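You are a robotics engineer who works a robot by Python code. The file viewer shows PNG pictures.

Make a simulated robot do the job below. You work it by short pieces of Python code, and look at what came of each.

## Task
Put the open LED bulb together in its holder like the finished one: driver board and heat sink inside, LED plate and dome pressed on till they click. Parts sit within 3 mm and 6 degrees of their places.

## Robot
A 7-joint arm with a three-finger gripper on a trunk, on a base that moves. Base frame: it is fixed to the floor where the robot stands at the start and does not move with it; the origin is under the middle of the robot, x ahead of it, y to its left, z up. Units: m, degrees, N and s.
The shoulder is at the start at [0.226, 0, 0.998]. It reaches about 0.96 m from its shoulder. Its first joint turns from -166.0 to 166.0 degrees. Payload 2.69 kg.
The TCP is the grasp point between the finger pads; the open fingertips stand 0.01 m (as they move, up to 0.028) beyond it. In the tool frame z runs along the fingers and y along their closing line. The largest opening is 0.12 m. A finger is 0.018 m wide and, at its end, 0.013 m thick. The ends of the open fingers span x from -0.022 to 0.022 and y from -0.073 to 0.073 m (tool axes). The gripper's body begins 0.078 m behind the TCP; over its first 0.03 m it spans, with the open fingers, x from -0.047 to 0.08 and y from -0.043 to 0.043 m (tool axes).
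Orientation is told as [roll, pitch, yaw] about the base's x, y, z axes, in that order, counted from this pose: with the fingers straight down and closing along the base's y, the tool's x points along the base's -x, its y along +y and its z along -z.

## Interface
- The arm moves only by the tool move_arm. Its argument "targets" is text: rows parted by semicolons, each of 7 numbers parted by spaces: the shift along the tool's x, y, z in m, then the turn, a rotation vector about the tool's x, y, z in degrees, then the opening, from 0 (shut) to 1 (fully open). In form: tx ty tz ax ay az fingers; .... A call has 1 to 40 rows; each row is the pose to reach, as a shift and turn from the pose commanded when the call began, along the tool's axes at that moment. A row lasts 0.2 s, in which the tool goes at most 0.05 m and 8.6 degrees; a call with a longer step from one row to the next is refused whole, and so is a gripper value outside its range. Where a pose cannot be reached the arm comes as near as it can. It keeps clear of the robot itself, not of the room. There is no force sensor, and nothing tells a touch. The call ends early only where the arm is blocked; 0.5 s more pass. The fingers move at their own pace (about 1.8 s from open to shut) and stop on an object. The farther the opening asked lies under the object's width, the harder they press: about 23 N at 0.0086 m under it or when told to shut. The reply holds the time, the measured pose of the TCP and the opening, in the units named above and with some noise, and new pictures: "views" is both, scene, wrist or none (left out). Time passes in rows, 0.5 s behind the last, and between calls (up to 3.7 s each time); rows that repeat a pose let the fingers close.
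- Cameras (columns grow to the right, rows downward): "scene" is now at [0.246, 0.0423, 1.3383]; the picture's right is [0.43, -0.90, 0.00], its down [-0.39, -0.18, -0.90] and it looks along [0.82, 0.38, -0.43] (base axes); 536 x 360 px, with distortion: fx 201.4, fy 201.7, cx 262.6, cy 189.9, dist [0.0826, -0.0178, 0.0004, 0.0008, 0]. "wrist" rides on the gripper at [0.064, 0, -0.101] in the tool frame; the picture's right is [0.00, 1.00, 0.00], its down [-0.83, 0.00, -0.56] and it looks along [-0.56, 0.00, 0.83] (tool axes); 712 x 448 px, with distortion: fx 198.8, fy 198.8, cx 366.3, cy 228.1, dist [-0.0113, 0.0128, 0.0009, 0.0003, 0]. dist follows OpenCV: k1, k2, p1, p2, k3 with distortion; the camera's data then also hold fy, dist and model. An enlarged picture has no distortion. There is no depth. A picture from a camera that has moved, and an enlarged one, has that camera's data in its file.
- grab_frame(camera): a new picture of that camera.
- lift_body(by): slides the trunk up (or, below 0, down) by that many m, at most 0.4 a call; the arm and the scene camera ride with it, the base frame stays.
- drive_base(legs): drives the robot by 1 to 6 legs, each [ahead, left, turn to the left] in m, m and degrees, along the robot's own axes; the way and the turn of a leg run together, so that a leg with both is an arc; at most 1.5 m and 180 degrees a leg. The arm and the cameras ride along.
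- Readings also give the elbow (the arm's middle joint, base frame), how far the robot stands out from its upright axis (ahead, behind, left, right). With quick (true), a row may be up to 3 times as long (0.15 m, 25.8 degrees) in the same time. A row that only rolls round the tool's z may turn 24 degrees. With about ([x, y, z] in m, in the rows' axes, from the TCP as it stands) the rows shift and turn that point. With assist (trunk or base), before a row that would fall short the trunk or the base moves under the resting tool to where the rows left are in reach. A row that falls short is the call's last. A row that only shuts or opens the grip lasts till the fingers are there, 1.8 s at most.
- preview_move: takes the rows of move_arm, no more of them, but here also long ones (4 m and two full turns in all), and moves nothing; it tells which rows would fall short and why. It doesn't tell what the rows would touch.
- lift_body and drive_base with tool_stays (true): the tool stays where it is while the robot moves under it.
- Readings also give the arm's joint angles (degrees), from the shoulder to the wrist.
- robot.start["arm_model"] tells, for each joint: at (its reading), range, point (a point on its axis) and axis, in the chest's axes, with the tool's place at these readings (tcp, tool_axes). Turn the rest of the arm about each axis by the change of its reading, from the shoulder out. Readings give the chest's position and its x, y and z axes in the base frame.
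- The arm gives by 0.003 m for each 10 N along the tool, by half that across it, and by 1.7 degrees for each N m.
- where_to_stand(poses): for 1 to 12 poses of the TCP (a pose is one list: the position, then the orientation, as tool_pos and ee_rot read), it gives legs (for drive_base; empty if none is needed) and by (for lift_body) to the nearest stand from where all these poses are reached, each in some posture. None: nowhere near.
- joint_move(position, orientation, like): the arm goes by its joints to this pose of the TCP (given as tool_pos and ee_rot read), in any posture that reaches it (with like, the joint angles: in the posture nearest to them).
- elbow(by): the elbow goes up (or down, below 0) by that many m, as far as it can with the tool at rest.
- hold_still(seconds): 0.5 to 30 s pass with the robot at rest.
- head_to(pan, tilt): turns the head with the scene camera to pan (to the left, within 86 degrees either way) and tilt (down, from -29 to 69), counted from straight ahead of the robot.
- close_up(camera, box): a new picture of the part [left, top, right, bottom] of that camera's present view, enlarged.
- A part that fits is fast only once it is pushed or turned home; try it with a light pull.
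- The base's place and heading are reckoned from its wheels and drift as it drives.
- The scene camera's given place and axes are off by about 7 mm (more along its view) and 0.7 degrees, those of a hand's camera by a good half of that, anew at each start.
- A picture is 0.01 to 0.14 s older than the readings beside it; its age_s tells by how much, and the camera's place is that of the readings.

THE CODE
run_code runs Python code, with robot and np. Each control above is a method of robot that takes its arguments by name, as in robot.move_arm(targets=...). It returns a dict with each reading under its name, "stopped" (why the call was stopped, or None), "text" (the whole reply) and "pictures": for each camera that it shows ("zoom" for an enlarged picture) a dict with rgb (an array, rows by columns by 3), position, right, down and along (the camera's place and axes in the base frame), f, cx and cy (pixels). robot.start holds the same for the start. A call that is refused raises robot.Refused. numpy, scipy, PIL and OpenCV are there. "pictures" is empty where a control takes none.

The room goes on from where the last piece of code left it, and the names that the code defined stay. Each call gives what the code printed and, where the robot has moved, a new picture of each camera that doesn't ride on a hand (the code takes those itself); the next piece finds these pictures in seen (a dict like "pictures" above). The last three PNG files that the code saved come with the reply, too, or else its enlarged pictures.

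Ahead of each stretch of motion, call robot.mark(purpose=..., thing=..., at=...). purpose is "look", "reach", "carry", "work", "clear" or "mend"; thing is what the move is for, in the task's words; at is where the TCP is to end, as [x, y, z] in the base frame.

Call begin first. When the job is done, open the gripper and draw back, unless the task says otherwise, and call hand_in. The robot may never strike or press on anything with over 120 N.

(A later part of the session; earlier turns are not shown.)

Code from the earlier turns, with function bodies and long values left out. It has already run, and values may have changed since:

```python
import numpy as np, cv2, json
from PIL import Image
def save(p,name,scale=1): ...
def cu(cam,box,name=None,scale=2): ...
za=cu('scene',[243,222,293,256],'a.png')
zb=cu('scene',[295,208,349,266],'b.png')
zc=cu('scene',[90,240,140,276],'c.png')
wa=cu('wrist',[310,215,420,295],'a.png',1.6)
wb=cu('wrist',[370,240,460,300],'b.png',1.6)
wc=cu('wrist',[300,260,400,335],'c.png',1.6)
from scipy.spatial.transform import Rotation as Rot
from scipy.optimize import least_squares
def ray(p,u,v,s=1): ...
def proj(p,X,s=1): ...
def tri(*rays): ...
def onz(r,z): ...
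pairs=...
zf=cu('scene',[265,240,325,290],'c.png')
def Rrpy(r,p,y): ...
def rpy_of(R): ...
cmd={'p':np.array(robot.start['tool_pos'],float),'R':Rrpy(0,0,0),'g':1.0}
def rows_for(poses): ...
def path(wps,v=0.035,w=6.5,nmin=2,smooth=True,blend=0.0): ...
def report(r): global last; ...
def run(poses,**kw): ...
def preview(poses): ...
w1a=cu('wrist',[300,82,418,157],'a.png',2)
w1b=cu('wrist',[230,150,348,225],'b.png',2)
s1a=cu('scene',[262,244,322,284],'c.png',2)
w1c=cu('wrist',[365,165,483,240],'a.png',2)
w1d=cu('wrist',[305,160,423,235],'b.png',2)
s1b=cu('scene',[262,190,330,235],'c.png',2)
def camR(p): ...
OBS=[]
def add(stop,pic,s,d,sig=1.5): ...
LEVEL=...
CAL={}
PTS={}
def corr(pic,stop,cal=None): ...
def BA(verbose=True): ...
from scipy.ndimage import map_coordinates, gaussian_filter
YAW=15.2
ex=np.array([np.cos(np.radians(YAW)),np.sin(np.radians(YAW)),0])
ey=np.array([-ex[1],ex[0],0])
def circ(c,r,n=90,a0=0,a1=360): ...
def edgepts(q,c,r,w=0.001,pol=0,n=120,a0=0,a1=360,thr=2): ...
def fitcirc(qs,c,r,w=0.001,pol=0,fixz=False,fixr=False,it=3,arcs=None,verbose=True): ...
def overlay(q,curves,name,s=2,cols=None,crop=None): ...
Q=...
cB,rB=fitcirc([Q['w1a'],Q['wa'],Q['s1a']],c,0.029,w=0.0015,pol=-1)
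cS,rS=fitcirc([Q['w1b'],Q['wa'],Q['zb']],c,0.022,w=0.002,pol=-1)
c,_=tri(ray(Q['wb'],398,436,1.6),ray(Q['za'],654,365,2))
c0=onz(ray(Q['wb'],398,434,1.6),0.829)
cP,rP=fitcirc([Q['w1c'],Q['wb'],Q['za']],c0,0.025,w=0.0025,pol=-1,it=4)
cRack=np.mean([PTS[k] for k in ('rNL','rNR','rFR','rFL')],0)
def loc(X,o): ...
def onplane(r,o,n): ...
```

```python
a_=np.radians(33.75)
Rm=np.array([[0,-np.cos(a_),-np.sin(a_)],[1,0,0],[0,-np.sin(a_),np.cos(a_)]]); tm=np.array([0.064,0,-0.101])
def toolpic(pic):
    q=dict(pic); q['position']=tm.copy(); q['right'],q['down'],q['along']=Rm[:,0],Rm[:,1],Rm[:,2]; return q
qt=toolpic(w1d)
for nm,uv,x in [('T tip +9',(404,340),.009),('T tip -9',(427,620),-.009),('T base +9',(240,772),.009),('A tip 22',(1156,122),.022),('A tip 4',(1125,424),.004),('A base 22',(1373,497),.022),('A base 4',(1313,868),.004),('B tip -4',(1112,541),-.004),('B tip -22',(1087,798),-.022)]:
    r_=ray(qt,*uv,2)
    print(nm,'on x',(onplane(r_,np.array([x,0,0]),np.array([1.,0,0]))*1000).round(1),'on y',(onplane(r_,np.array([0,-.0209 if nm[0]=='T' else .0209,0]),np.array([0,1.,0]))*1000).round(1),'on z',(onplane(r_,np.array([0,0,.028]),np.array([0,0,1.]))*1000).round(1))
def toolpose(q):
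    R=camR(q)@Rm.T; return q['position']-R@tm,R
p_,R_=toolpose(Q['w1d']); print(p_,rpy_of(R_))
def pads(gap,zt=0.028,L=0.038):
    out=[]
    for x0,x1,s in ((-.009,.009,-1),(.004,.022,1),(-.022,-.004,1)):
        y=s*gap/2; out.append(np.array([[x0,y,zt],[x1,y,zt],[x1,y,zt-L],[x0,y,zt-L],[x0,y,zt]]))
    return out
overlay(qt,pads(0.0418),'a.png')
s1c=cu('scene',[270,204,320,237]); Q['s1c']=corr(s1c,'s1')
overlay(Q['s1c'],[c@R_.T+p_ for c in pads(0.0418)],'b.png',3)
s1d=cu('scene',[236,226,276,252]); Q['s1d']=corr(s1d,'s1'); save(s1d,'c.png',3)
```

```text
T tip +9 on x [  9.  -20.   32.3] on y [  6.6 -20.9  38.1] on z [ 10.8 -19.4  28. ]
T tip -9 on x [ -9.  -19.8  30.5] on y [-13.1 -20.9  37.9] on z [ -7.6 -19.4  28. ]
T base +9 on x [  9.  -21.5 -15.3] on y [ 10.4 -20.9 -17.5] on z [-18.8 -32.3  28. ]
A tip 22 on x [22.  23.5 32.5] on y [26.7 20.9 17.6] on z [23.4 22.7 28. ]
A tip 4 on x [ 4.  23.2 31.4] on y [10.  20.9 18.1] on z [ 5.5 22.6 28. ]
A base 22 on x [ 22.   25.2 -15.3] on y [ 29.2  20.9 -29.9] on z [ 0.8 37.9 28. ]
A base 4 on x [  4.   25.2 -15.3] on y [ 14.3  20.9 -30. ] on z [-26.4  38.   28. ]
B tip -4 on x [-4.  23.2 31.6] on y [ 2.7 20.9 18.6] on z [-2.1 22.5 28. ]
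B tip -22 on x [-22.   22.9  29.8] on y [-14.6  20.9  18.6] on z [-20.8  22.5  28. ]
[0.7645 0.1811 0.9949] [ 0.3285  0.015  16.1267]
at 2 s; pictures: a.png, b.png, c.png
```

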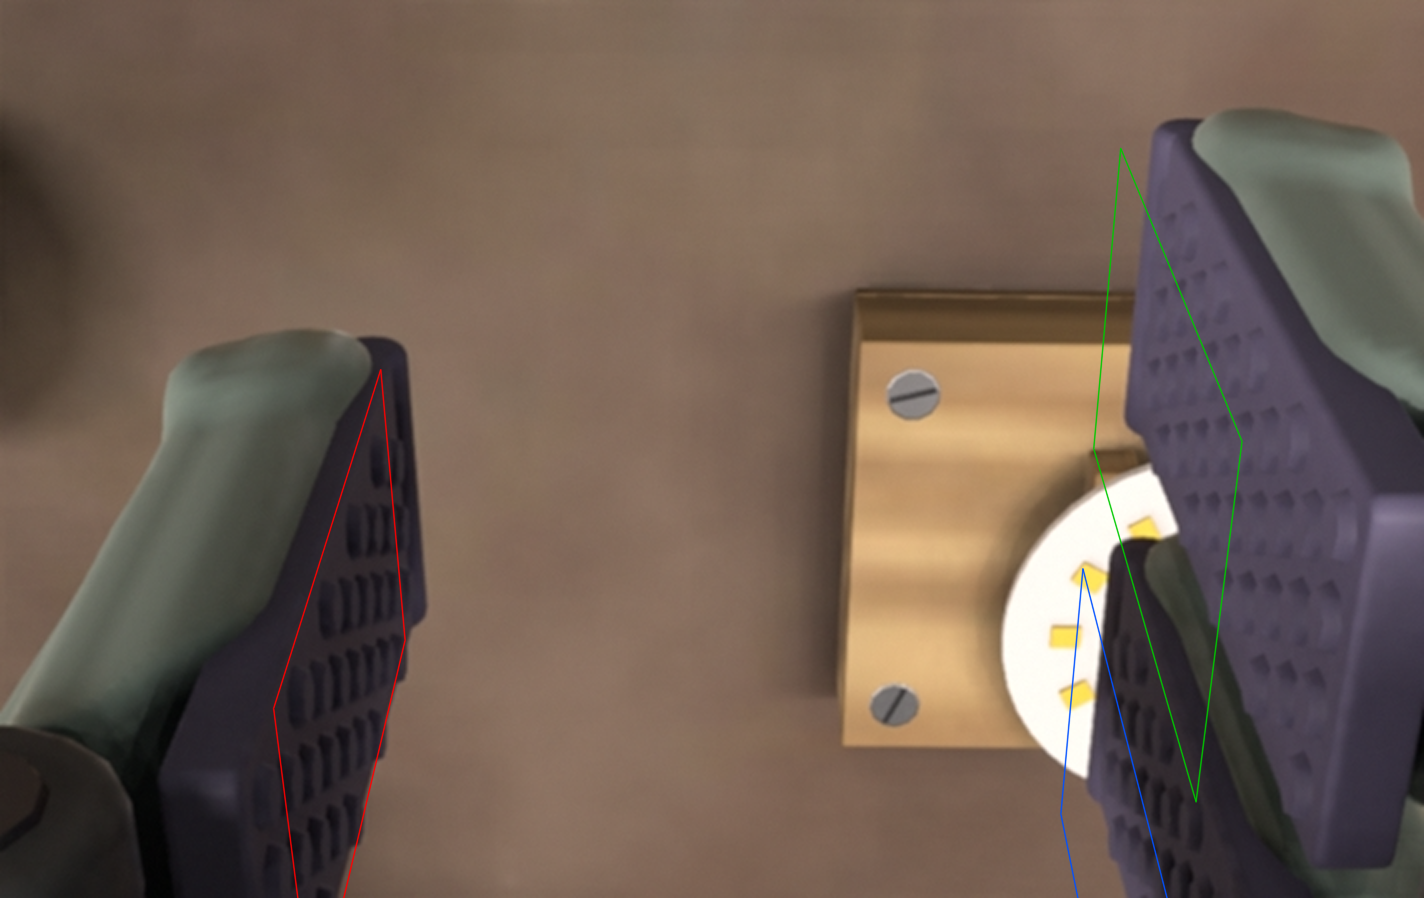

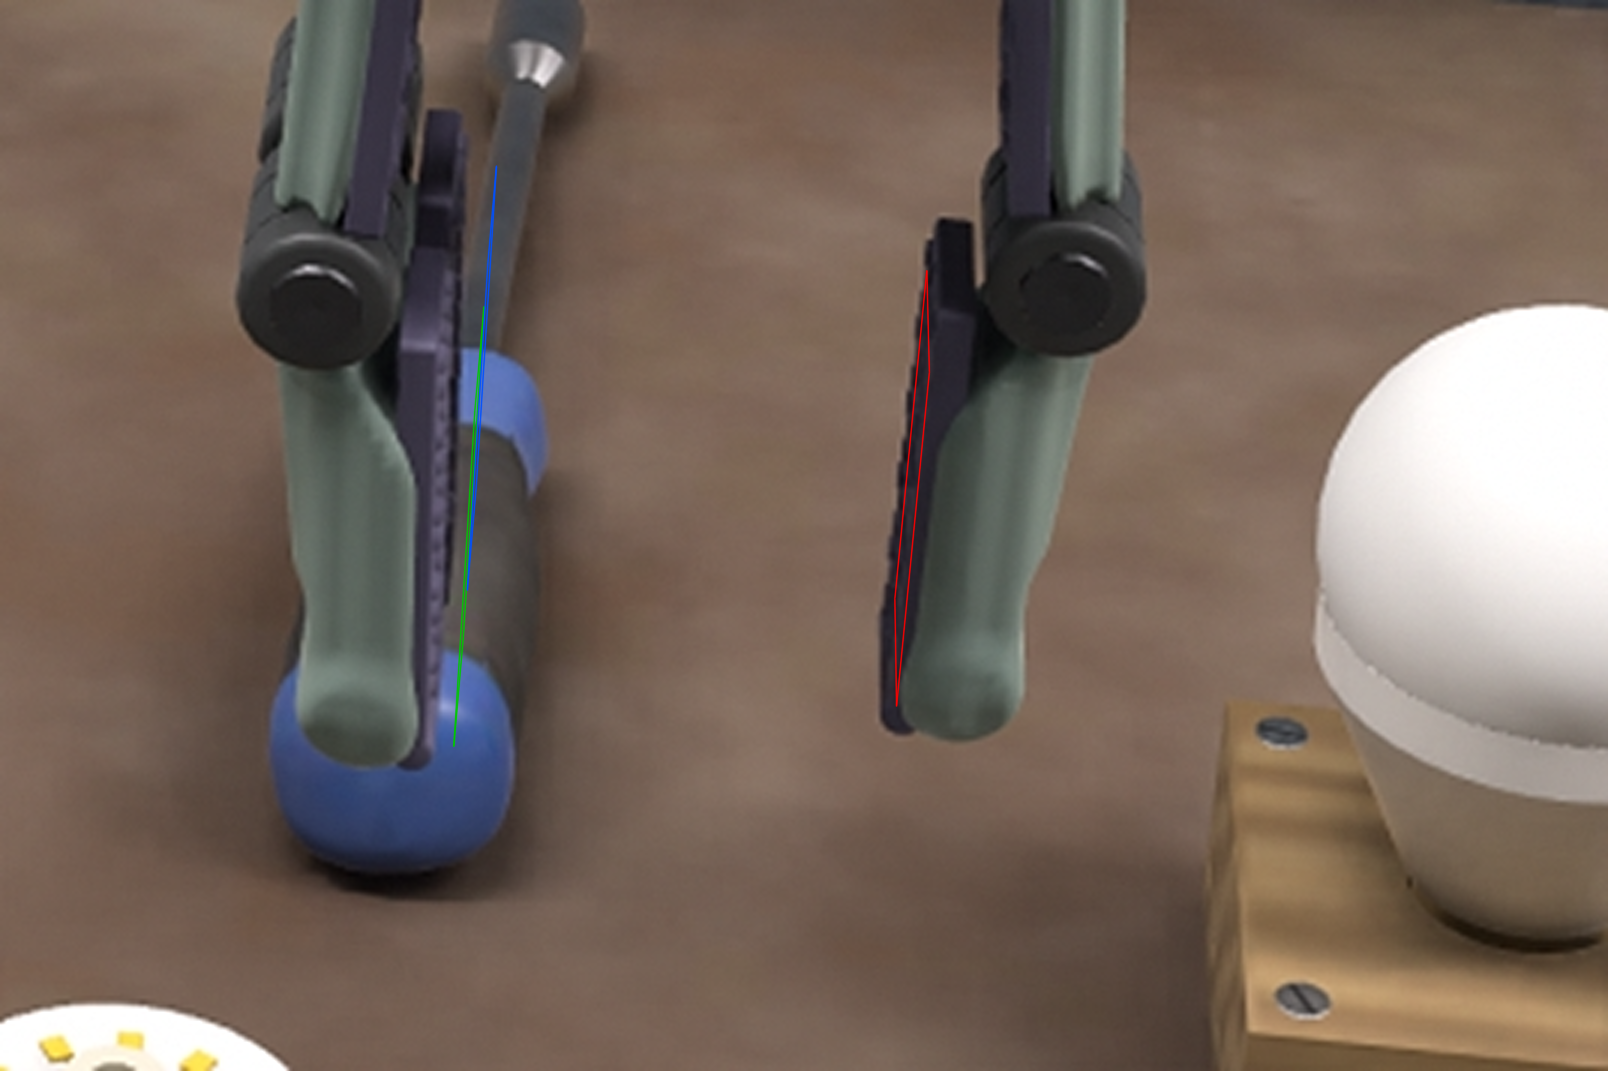

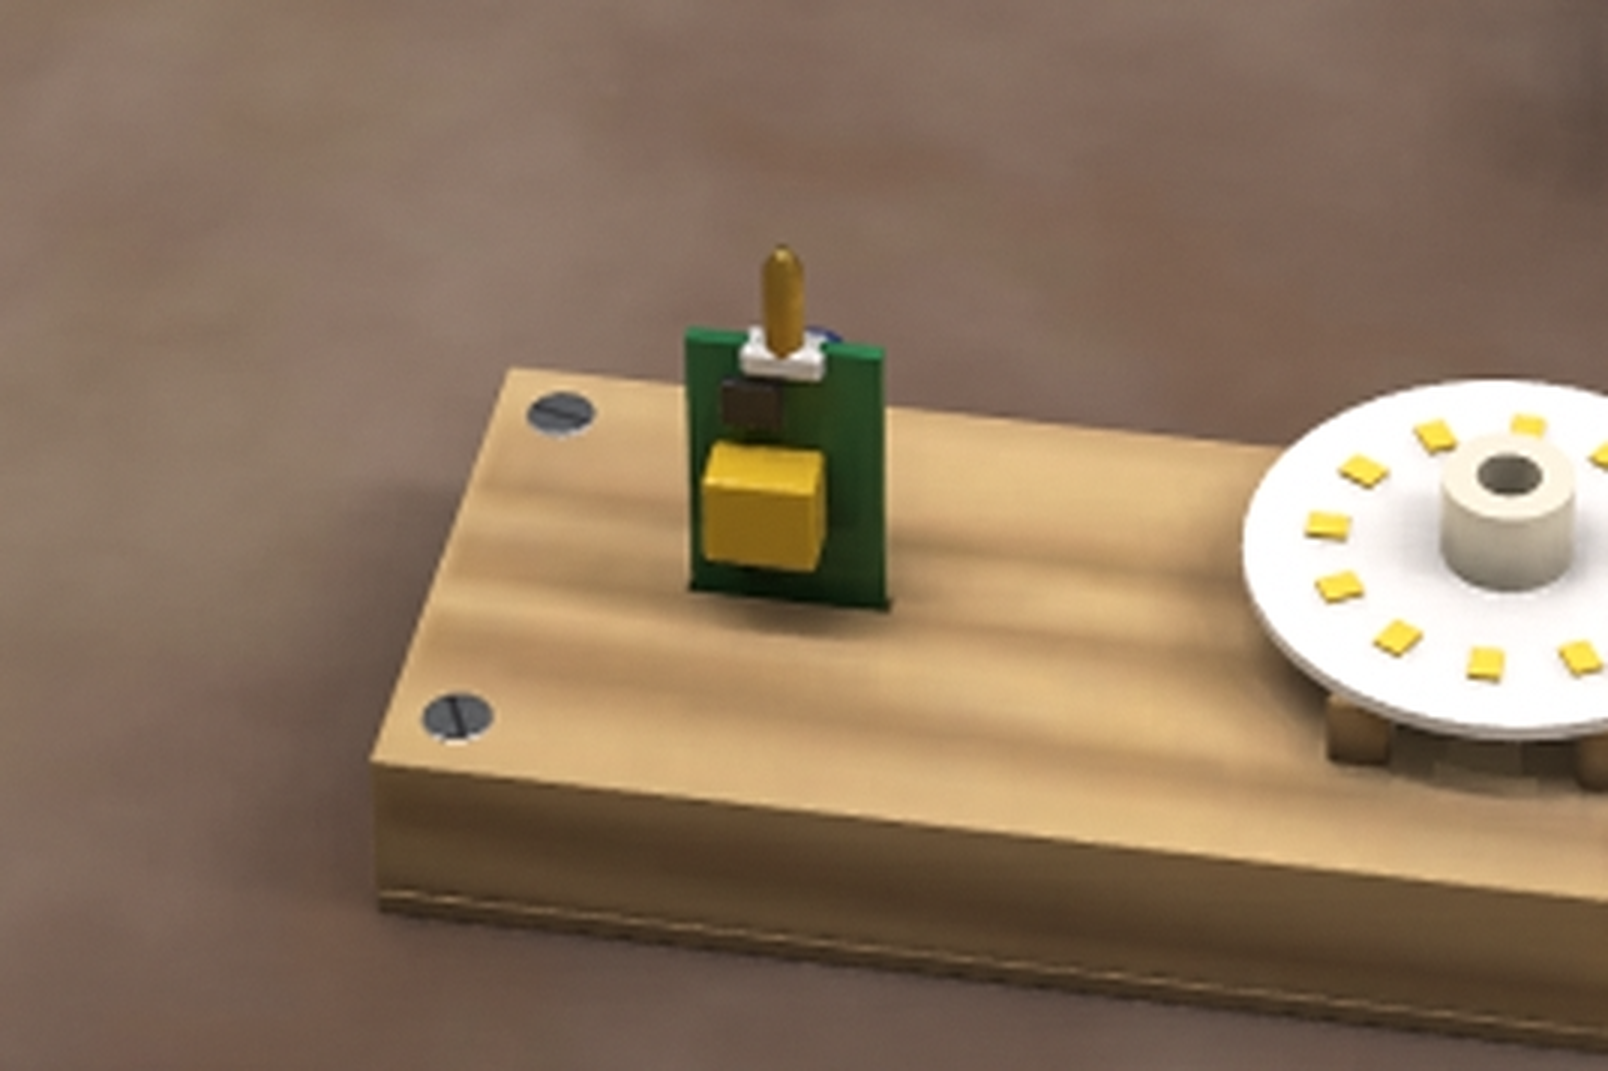

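```python
pin=cRack+0.0403*ey; pin[2]=0.8565
def Rtilt(yaw,th): return Rrpy(0,0,yaw)@Rot.from_euler('y',th,degrees=True).as_matrix()
Rd=Rtilt(YAW-90,15); print(Rd, rpy_of(Rd))
F=np.array([-0.0065,0,0.026])
tgt=np.r_[pin[:2],0.875]-Rd@F; print(tgt)
ps=path([(tgt,Rd,0.125)]); print(len(ps)); preview(ps)
assert Rd[2,0]>0
robot.mark(purpose='reach',thing='driver board',at=tgt.tolist())
r=run(ps)
w2=robot.grab_frame(camera='wrist')['pictures']['wrist']; save(w2,'a.png',2)
def look(cam,X,stop,name=None,zoom=6,s=2):
    f=robot.grab_frame(camera=cam)['pictures'][cam]; H,W=f['rgb'].shape[:2]
    u,v=proj(corr(f,stop),X)[0]; w,h=W/zoom/2,H/zoom/2
    u=min(max(u,w),W-w); v=min(max(v,h),H-h)
    z=cu(cam,[int(u-w),int(v-h),int(u+w),int(v+h)],name,s); return z
w2a=look('wrist',pin,'w2','b.png'); s2a=look('scene',pin+[0,0,0.005],'s2','c.png',zoom=9,s=2.5)
```

```text
[[-0.2533  0.965  -0.0679]
 [ 0.9321  0.2622  0.2498]
 [ 0.2588  0.     -0.9659]] [  0.   15.  -74.8]
[0.8087 0.3296 0.9018]
17
every row is in reach
t 6.5 stopped None pos [0.809, 0.3297, 0.9039] rot [0.1, 15.0, -74.9] gap 0.0151 | cmd [0.8087 0.3296 0.9018] [  0.   15.  -74.8] | err mm [0.3 0.1 2.1]
  joints [3.9, 100.7, -85.9, 55.5, -71.6, 90.1, -51.6] elbow [0.5798, 0.0118, 1.0691] chest [0.1257, 0.0002, 0.998] base [-0.0004, 0.0013, -0.1]
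at 7 s; pictures: scene, a.png, b.png, c.png
```

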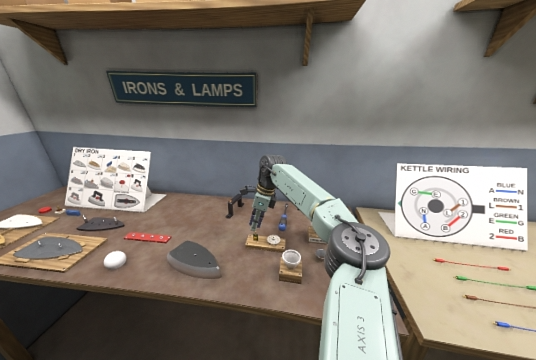

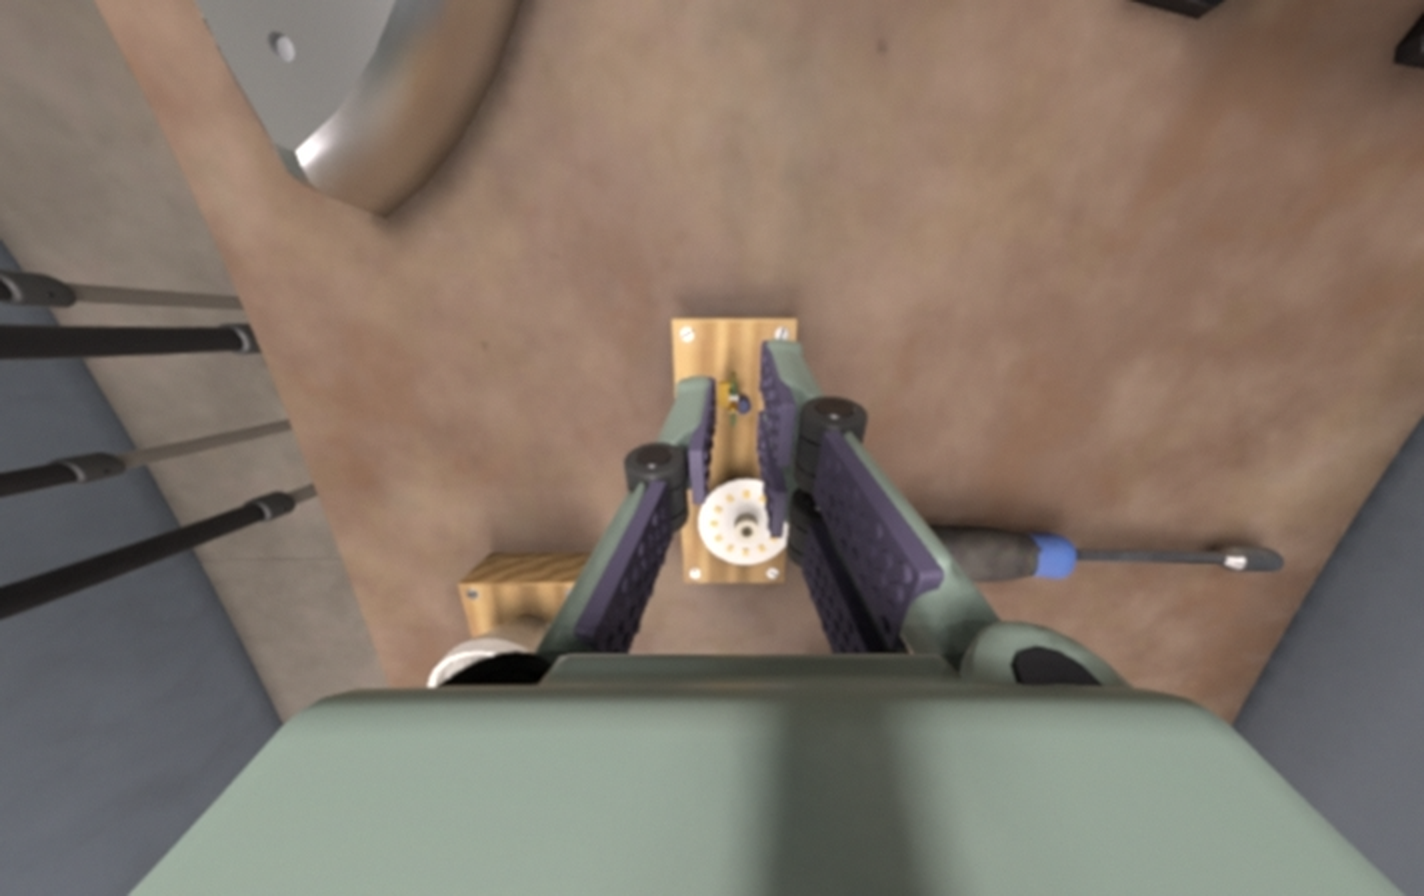

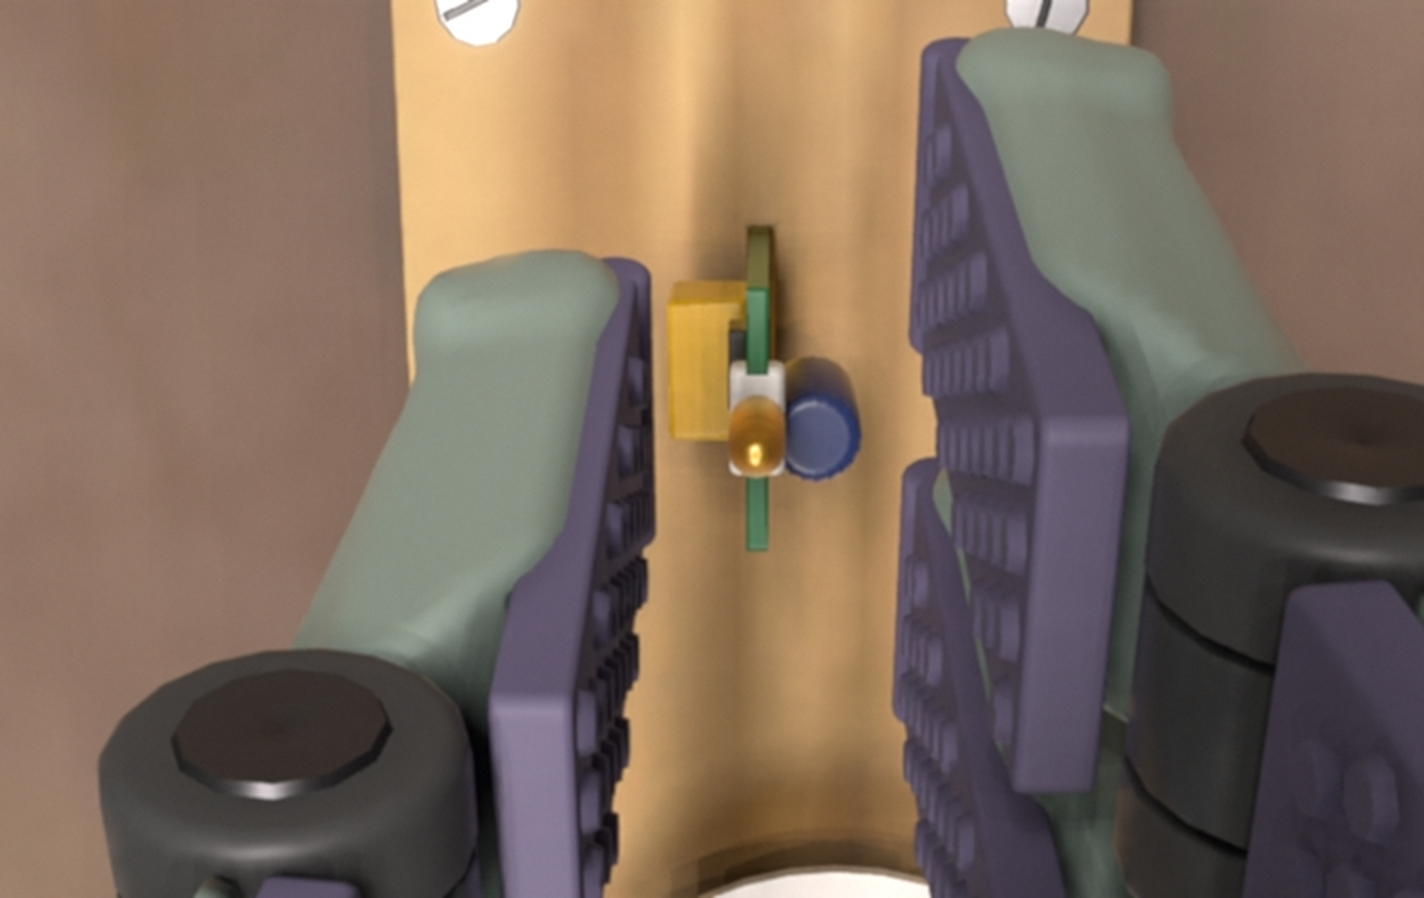

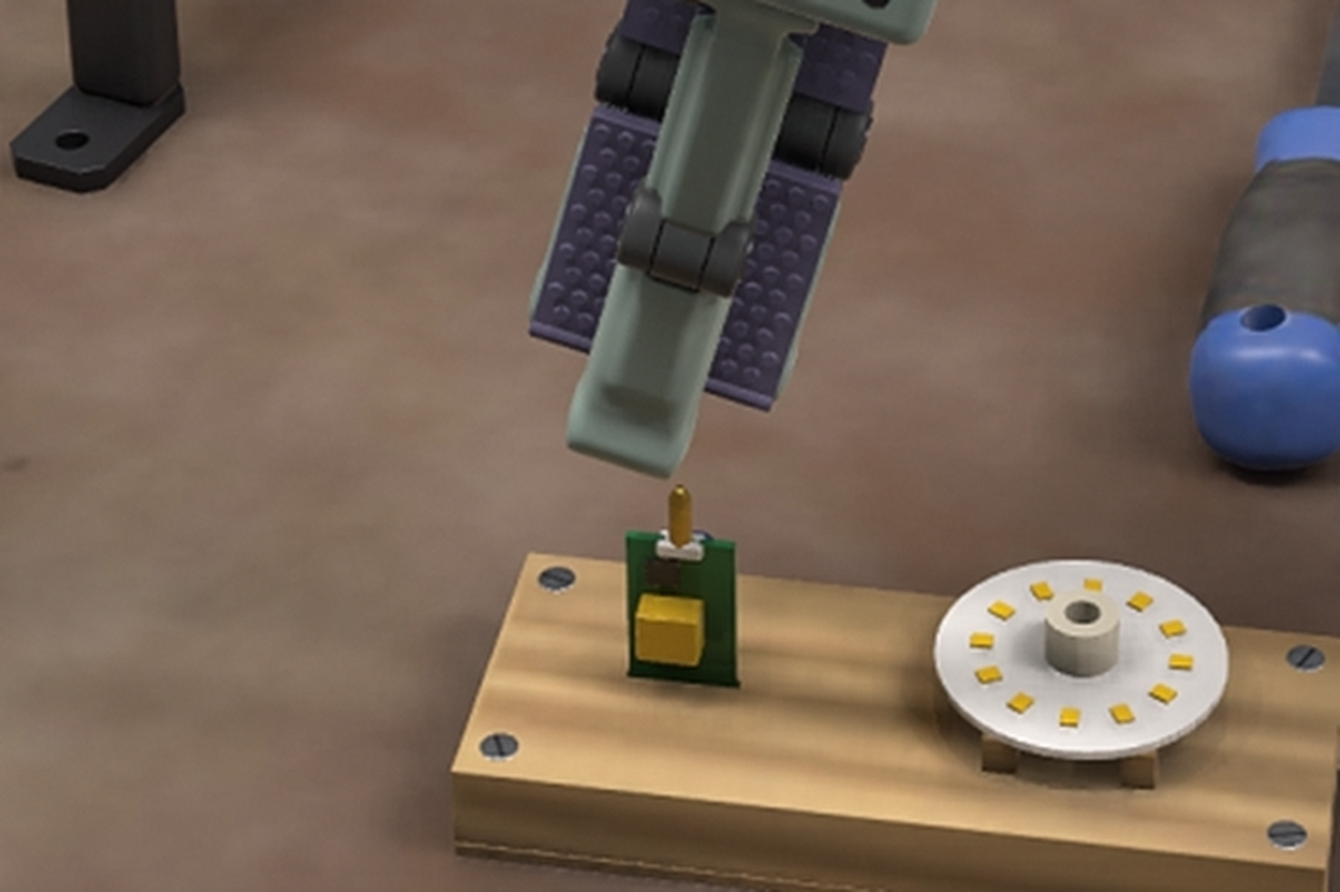

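```python
w2b=cu('wrist',[308,145,426,220],'a.png'); w2c=cu('wrist',[308,228,426,303],'b.png'); w2d=cu('wrist',[205,260,323,335],'c.png')
```

```text
at 7 s; pictures: a.png, b.png, c.png
```

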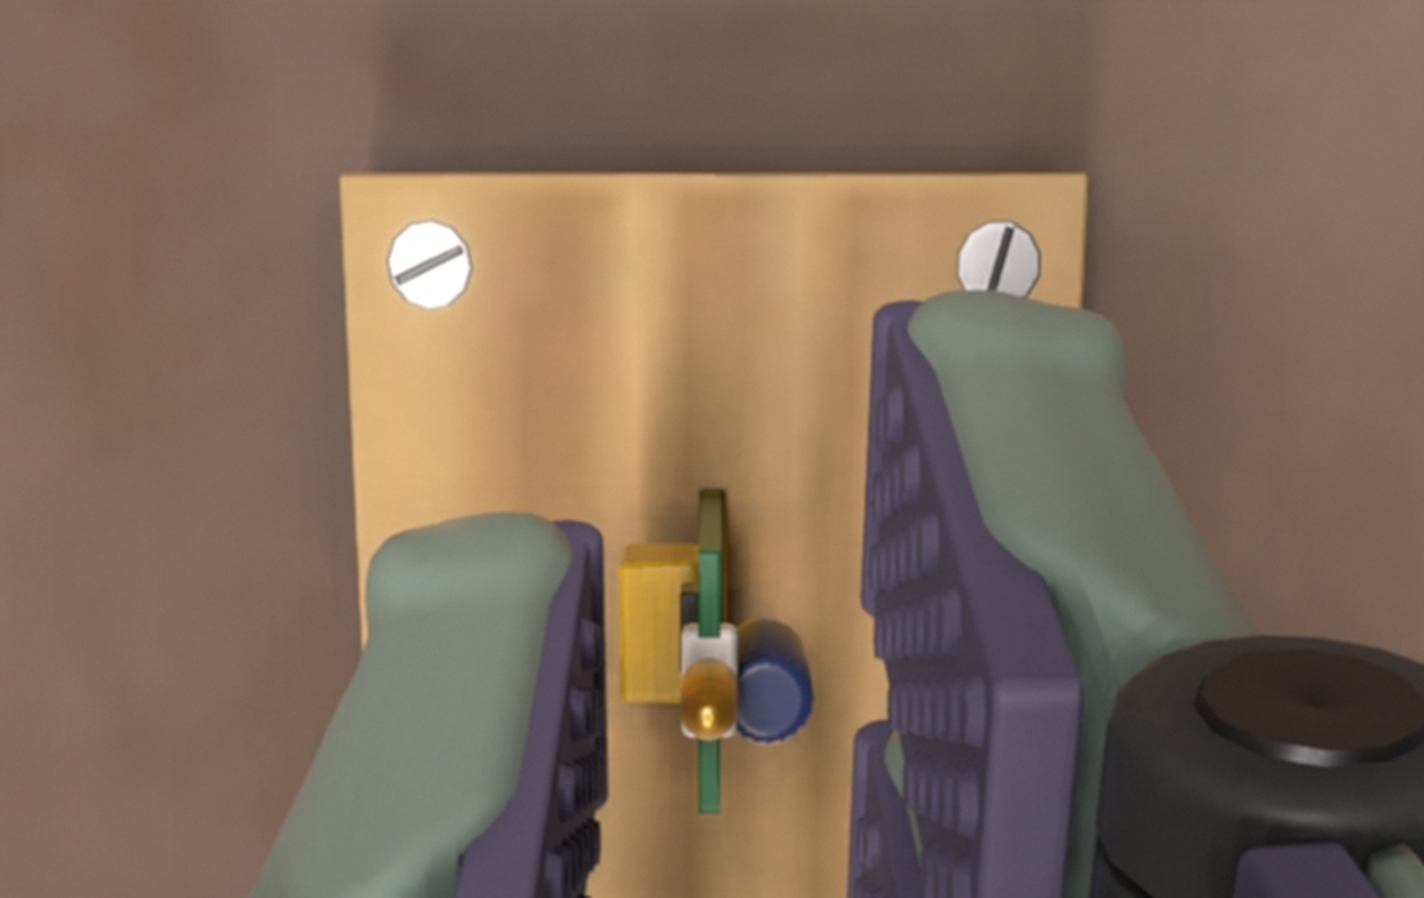

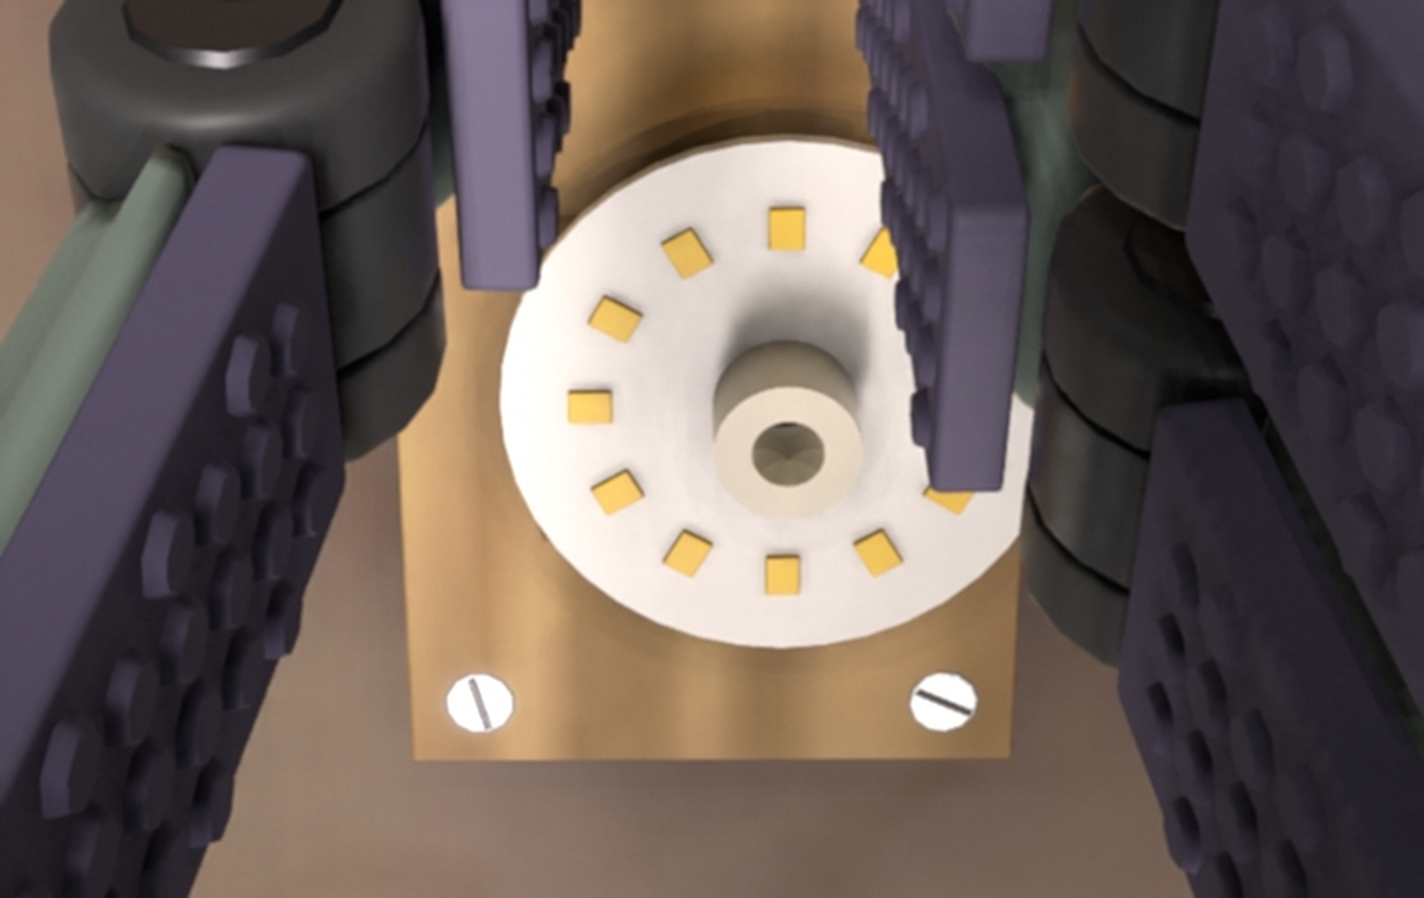

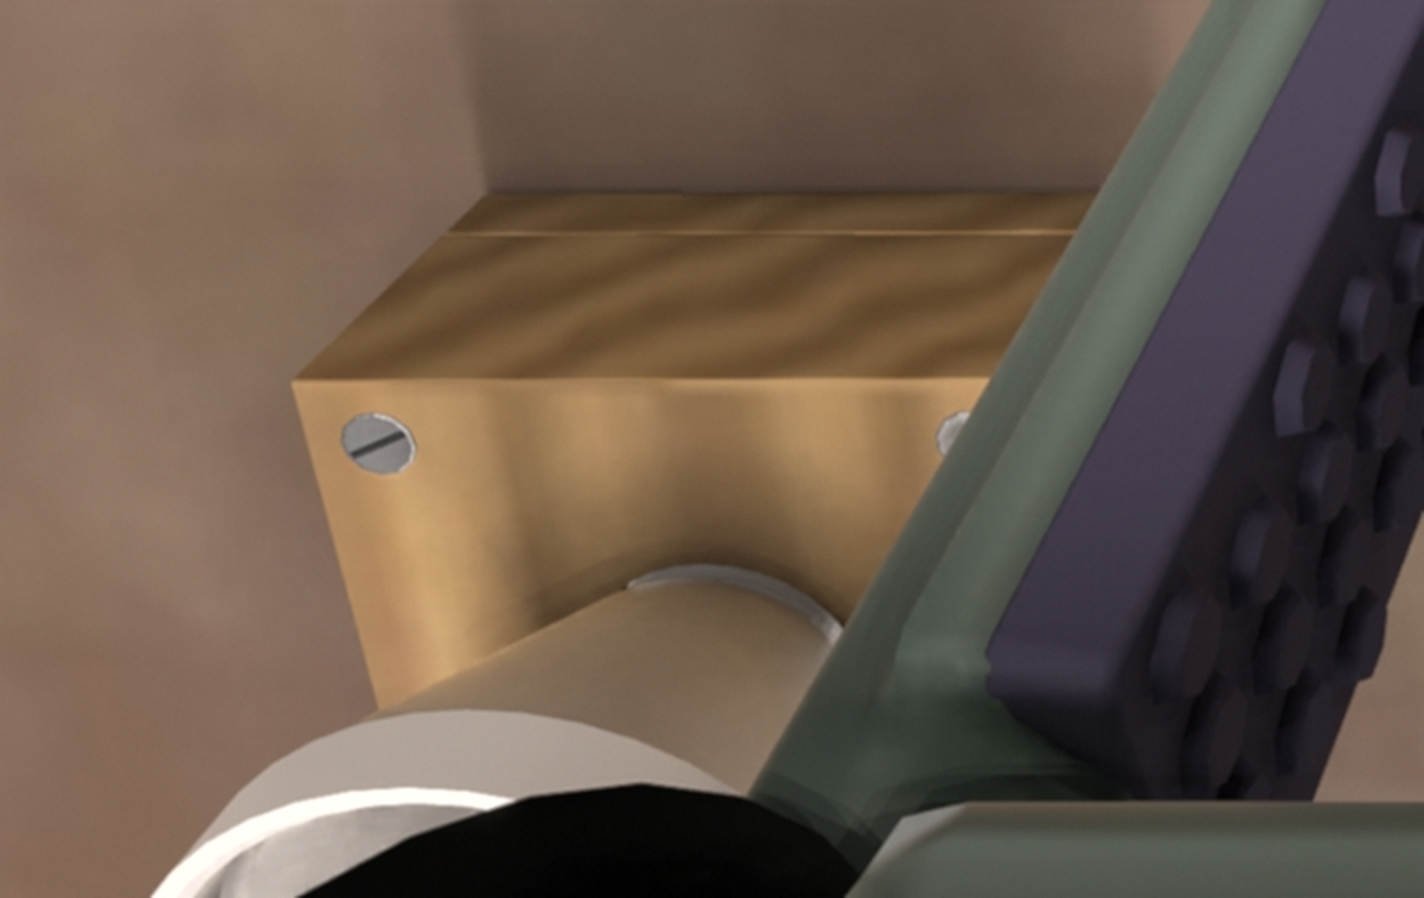

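```python
add('w2',w2b,2,dict(sNL=(430,264),sFL=(999,263),rNL=(340,174),rFL=(1088,174),pin=(708,718),bTL=(710,551),bTR=(709,812)))
add('w2',w2c,2,dict(sNR=(480,703),sFR=(943,701),rNR=(415,760),rFR=(1010,758),hub=(788,454)))
add('w2',w2d,2,dict(cNL=(292,380),hNL=(378,443)))
add('s2',s2a,2.5,dict(sFL=(556,578),sNL=(499,745),sFR=(1305,657),sNR=(1286,833),rNL=(452,771),rFL=(529,553),pin=(680,486),hub=(1081,612),bTL=(626,535),bTR=(736,542)))
add('s0',za,2,dict(pin=(271,204),hub=(654,322),bTL=(221,249),bTR=(325,258)))
add('w0',wb,1.6,dict(pin=(761,476),hub=(403,471),bTL=(794,429),bTR=(699,444)))
s=BA()
def refresh():
    global cRack,cB,rB,cS,rS,cP,rP,YAW,ex,ey
    for k,st in dict(w1a='w1',w1b='w1',w1c='w1',w1d='w1',wa='w0',wb='w0',wc='w0',za='s0',zb='s0',zc='s0',s1a='s1',s1b='s1',s1c='s1',w2a='w2',w2b='w2',w2c='w2',s2a='s2').items(): Q[k]=corr(globals()[k],st)
    cRack=np.mean([PTS[k] for k in ('rNL','rNR','rFR','rFL')],0)
    d=PTS['rNL']+PTS['rFL']-PTS['rNR']-PTS['rFR']; YAW=np.degrees(np.arctan2(d[1],d[0]))-90
    ex=np.array([np.cos(np.radians(YAW)),np.sin(np.radians(YAW)),0]); ey=np.array([-ex[1],ex[0],0])
    cH=np.mean([PTS[k] for k in ('cNL','cNR','cFR','cFL')],0)
    cB,rB=fitcirc([Q['w1a'],Q['wa'],Q['s1a']],cH+[0,0,0.0423],rB,w=0.001,pol=-1)
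    print('yaw',YAW,'holder',cH)
refresh()
cS,rS=fitcirc([Q['w1b'],Q['wa'],Q['zb']],cS,rS,w=0.002,pol=-1)
cP,rP=fitcirc([Q['w2c'],Q['wb'],Q['za']],np.r_[PTS['hub'][:2],PTS['hub'][2]-0.01],rP,w=0.002,pol=-1)
for k in ('pin','bTL','bTR','hub'): print(k,loc(PTS[k],cRack))
p2,R2=toolpose(Q['w2b']); print('virtual tool',p2,rpy_of(R2),'cmd',cmd['p'])
p_,R_=toolpose(Q['w1d']); print(p_,rpy_of(R_))
p_,R_=toolpose(Q['wa']); print(p_,rpy_of(R_))
for nm,a,b in [('A22',ray(Q['s2a'],529,335,2.5),ray(Q['w2b'],875,305,2)),('B-22',ray(Q['s2a'],771,411,2.5),ray(Q['w2a'],893,718,2)),('A22base',ray(Q['s2a'],593,106,2.5),ray(Q['w2b'],990,680,2)),('B-22base',ray(Q['s2a'],843,183,2.5),ray(Q['w2c'],933,490,2))]:
    X,e=tri(a,b); print(nm,loc(X,PTS['pin']),e*1000,'tool',(R2.T@(X-p2)*1000).round(2))
```

```text
cost 16.158950101166482 n 241 max 1.8799324991272215
W [-2.    1.85  1.93] [-0.21  0.13  0.09]
S [ 0.73 -2.69  0.08] [-0.35  0.62  0.32]
s0 [-0.    0.02  0.08] [-0.01 -0.   -0.  ]
s1 [-0.1  -0.02  0.01] [ 0.   -0.    0.01]
s2 [ 0.1  -0.01 -0.09] [ 0.    0.01 -0.  ]
w0 [-0.06 -0.    0.05] [-0.03 -0.07  0.09]
w1 [ 0.05  0.17 -0.18] [-0.    0.06 -0.06]
w2 [-0.06 -0.09  0.2 ] [-0.02  0.04  0.  ]
bTL [0.8078 0.3382 0.8456]
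bTR [0.8128 0.3197 0.8459]
cFL [0.7564 0.2052 0.8275]
cFR [0.7748 0.1378 0.8275]
cNL [0.6891 0.1868 0.8275]
cNR [0.7074 0.1194 0.8275]
hFL [0.7516 0.1967 0.8279]
hNL [0.6974 0.182  0.8279]
hNR [0.7122 0.1279 0.8279]
hub [0.8354 0.2636 0.8333]
pin [0.8102 0.3289 0.8569]
rFL [0.8306 0.3707 0.8145]
rFR [0.8701 0.226  0.8145]
rNL [0.7728 0.3548 0.8145]
rNR [0.8124 0.2102 0.8145]
sFL [0.8257 0.3623 0.8149]
sFR [0.8615 0.2308 0.8149]
sNL [0.7814 0.3501 0.8149]
sNR [0.8171 0.2187 0.8149]
spot1 [0.7201 0.1003 0.7961]
spot2 [0.8885 0.0117 0.7961]
c [0.7319 0.1623 0.8698] r mm 28.77 n [119, 119, 120] med res 0.069
yaw 15.286702683515585 holder [0.7319 0.1623 0.8275]
c [0.8452 0.0797 0.8164] r mm 24.07 n [120, 115, 116] med res 0.094
c [0.8354 0.2636 0.8243] r mm 25.67 n [93, 118, 120] med res 0.047
pin [ -0.77  40.05 856.94]
bTL [ -0.56  49.65 845.57]
bTR [ -0.6   30.51 845.89]
hub [  6.33 -29.56 833.27]
virtual tool [0.8101 0.3273 0.9015] [  0.3077  14.6899 -74.6456] cmd [0.8087 0.3296 0.9018]
[0.7666 0.18   0.9949] [ 0.3538  0.0238 16.143 ]
[0.5072 0.1723 1.0807] [ 0.1149 -0.2441  0.2848]
A22 [  9.1   28.   879.05] 0.06633979688420517 tool [22.79  9.47 29.26]
B-22 [  8.8  -14.79 868.36] 0.22376200325948242 tool [-21.32   9.13  28.74]
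A22base [ 10.47  16.2  926.05] 0.4604099162588564 tool [ 23.29  11.09 -19.2 ]
B-22base [ 10.98 -26.09 914.31] 0.8965098349890879 tool [-20.6   11.54 -18.56]
at 7 s; pictures: none, as the robot has not moved
```

```python
tm=np.array([0.064,0,-0.101])-np.array([0.00075,0.0017,0.002])   # true camera place in the tool frame
p2,R2=toolpose(Q['w2b']); print('tool in world',p2,'offset',(p2-cmd['p'])*1000)
Fp=np.array([-0.0073,0,0.027])
Xf=p2+R2@Fp; pin=PTS['pin'].copy()
d=np.r_[pin[:2],0.8473]-Xf; print('shift',d*1000,loc(d,np.zeros(3)))
tgt=cmd['p']+d
ps=path([(cmd['p']+np.r_[d[:2],-0.008],None,None),(tgt,None,None)],v=0.008)
ps+=[(tgt,cmd['R'],0.125),(tgt,cmd['R'],0.0)]
robot.mark(purpose='reach',thing='driver board',at=tgt.tolist())
r=run(ps)
w3a=cu('wrist',[308,160,426,235],'a.png'); s3a=look('scene',pin,'s2','b.png',zoom=12,s=2.5)
```

```text
tool in world [0.8114 0.329  0.8998] offset [ 2.6945 -0.6697 -2.0122]
shift [ -1.43     0.0638 -24.516 ] [ -1.36   0.44 -24.52]
t 8.3 stopped None pos [0.8084, 0.3296, 0.8785] rot [0.1, 15.0, -74.8] gap 0.0041 | cmd [0.8073 0.3297 0.8773] [  0.   15.  -74.8] | err mm [ 1.1 -0.1  1.2]
  joints [4.9, 98.8, -86.8, 57.8, -72.5, 87.9, -51.0] elbow [0.5841, 0.0049, 1.0556] chest [0.1257, 0.0002, 0.998] base [-0.0004, 0.0013, -0.1]
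at 8 s; pictures: scene, a.png, b.png
```

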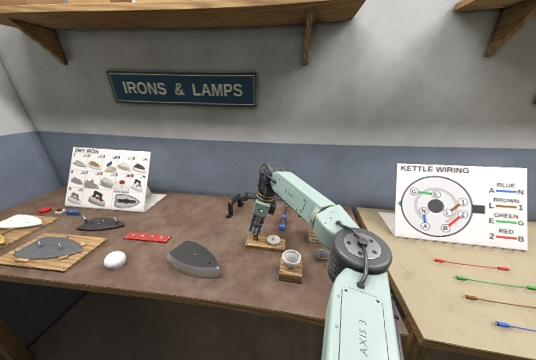

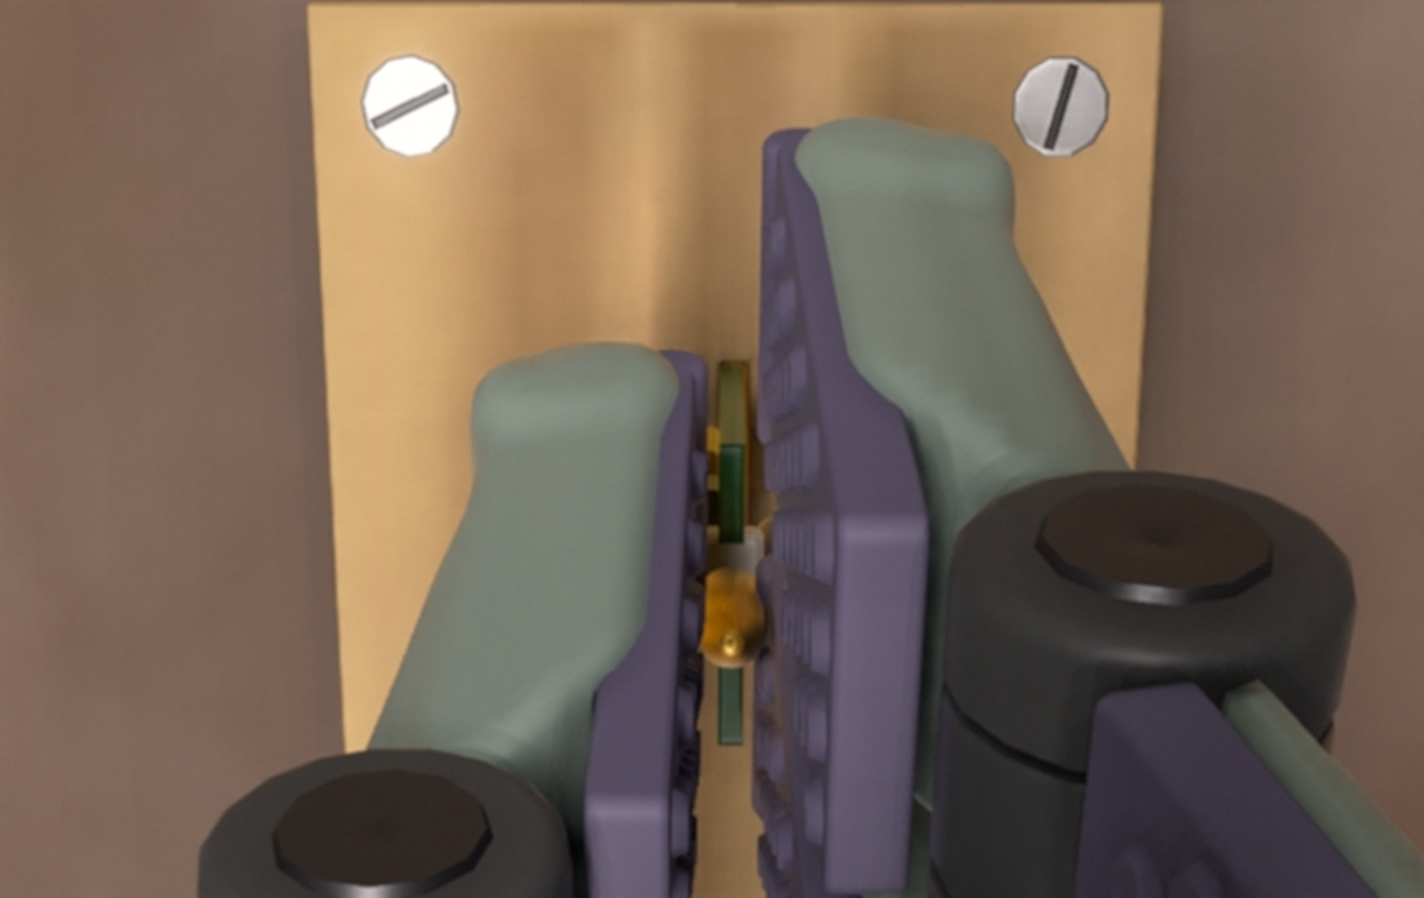

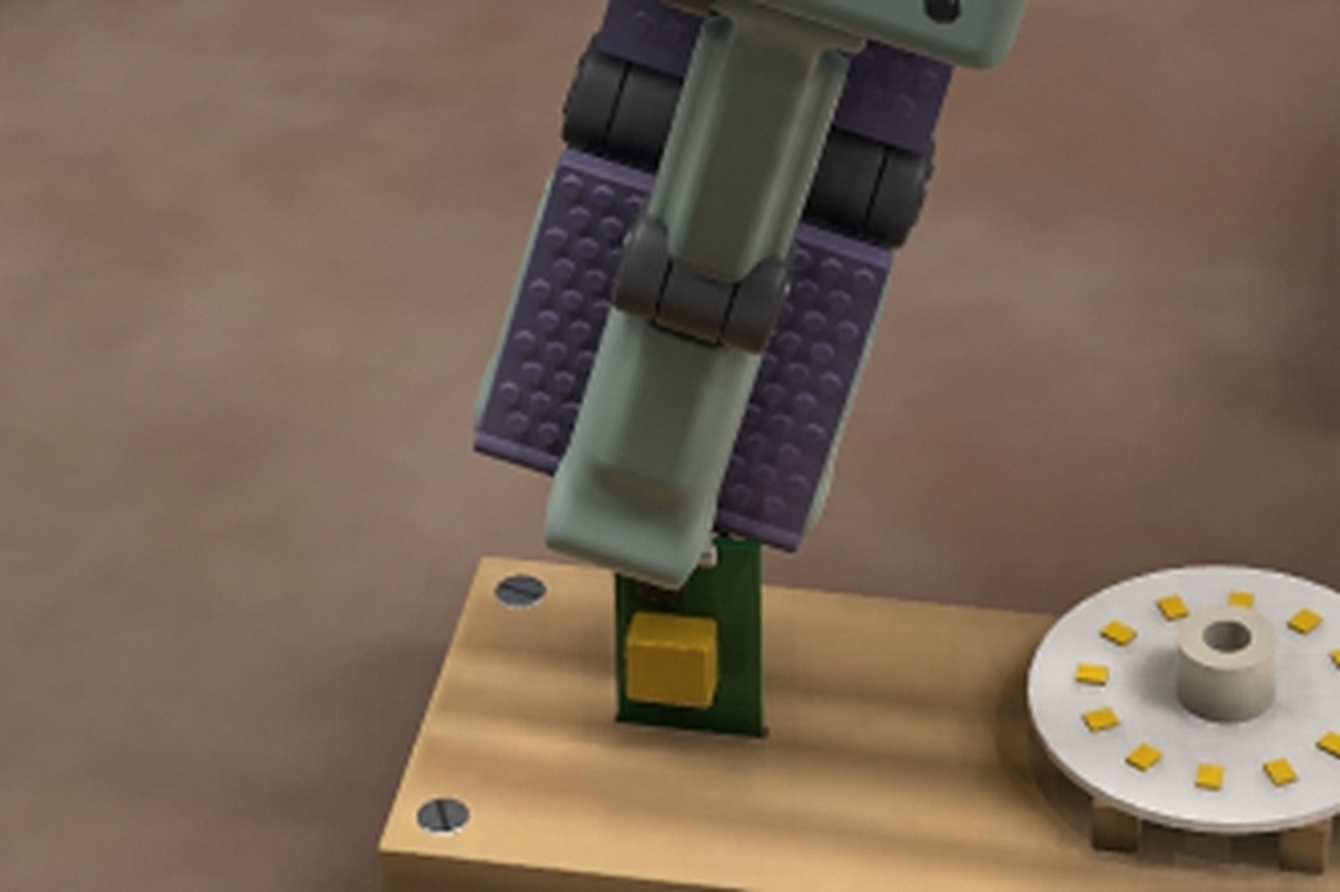

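```python
pg=cmd['p'].copy(); Rg=cmd['R'].copy()
sh=np.r_[cB[:2]-pin[:2],0]
tgt=pg+sh+[0,0,0.085]
ps=[(pg+[0,0,z],Rg,0.0) for z in (0.002,0.007,0.015,0.027)]
c_save=dict(cmd); cmd['p']=ps[-1][0]
ps+=path([(pg+0.05*sh+[0,0,0.065],None,None),(pg+0.45*sh+[0,0,0.097],None,None),(tgt+[0,0,0.006],None,None),(tgt,None,None)],v=0.028,blend=0.025)[1:]
cmd.update(c_save)
for p,_,_ in ps: print((p-pg).round(3))
robot.mark(purpose='carry',thing='driver board',at=tgt.tolist())
r=run(ps)
w4a=cu('wrist',[308,160,426,235],'a.png'); s4a=look('scene',cB+[0,0,0.025],'s2','b.png',zoom=8,s=2.5)
w4=robot.grab_frame(camera='wrist')['pictures']['wrist']; save(w4,'c.png',2)
```

```text
[0.    0.    0.002]
[0.    0.    0.007]
[0.    0.    0.015]
[0.    0.    0.027]
[-0.004 -0.008  0.053]
[-0.011 -0.024  0.071]
[-0.022 -0.046  0.083]
[-0.033 -0.07   0.093]
[-0.045 -0.095  0.096]
[-0.057 -0.121  0.094]
[-0.069 -0.146  0.092]
[-0.077 -0.164  0.09 ]
[-0.078 -0.167  0.085]
t 11.3 stopped None pos [0.729, 0.1627, 0.9637] rot [0.1, 15.0, -74.8] gap 0.0001 | cmd [0.7291 0.1632 0.9623] [  0.   15.  -74.8] | err mm [-0.1 -0.5  1.4]
  joints [35.2, 104.9, -76.4, 89.1, -64.0, 93.0, -46.0] elbow [0.5263, -0.1726, 1.099] chest [0.1258, 0.0002, 0.9971] base [-0.0004, 0.0013, -0.1]
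at 11 s; pictures: scene, a.png, b.png, c.png
```

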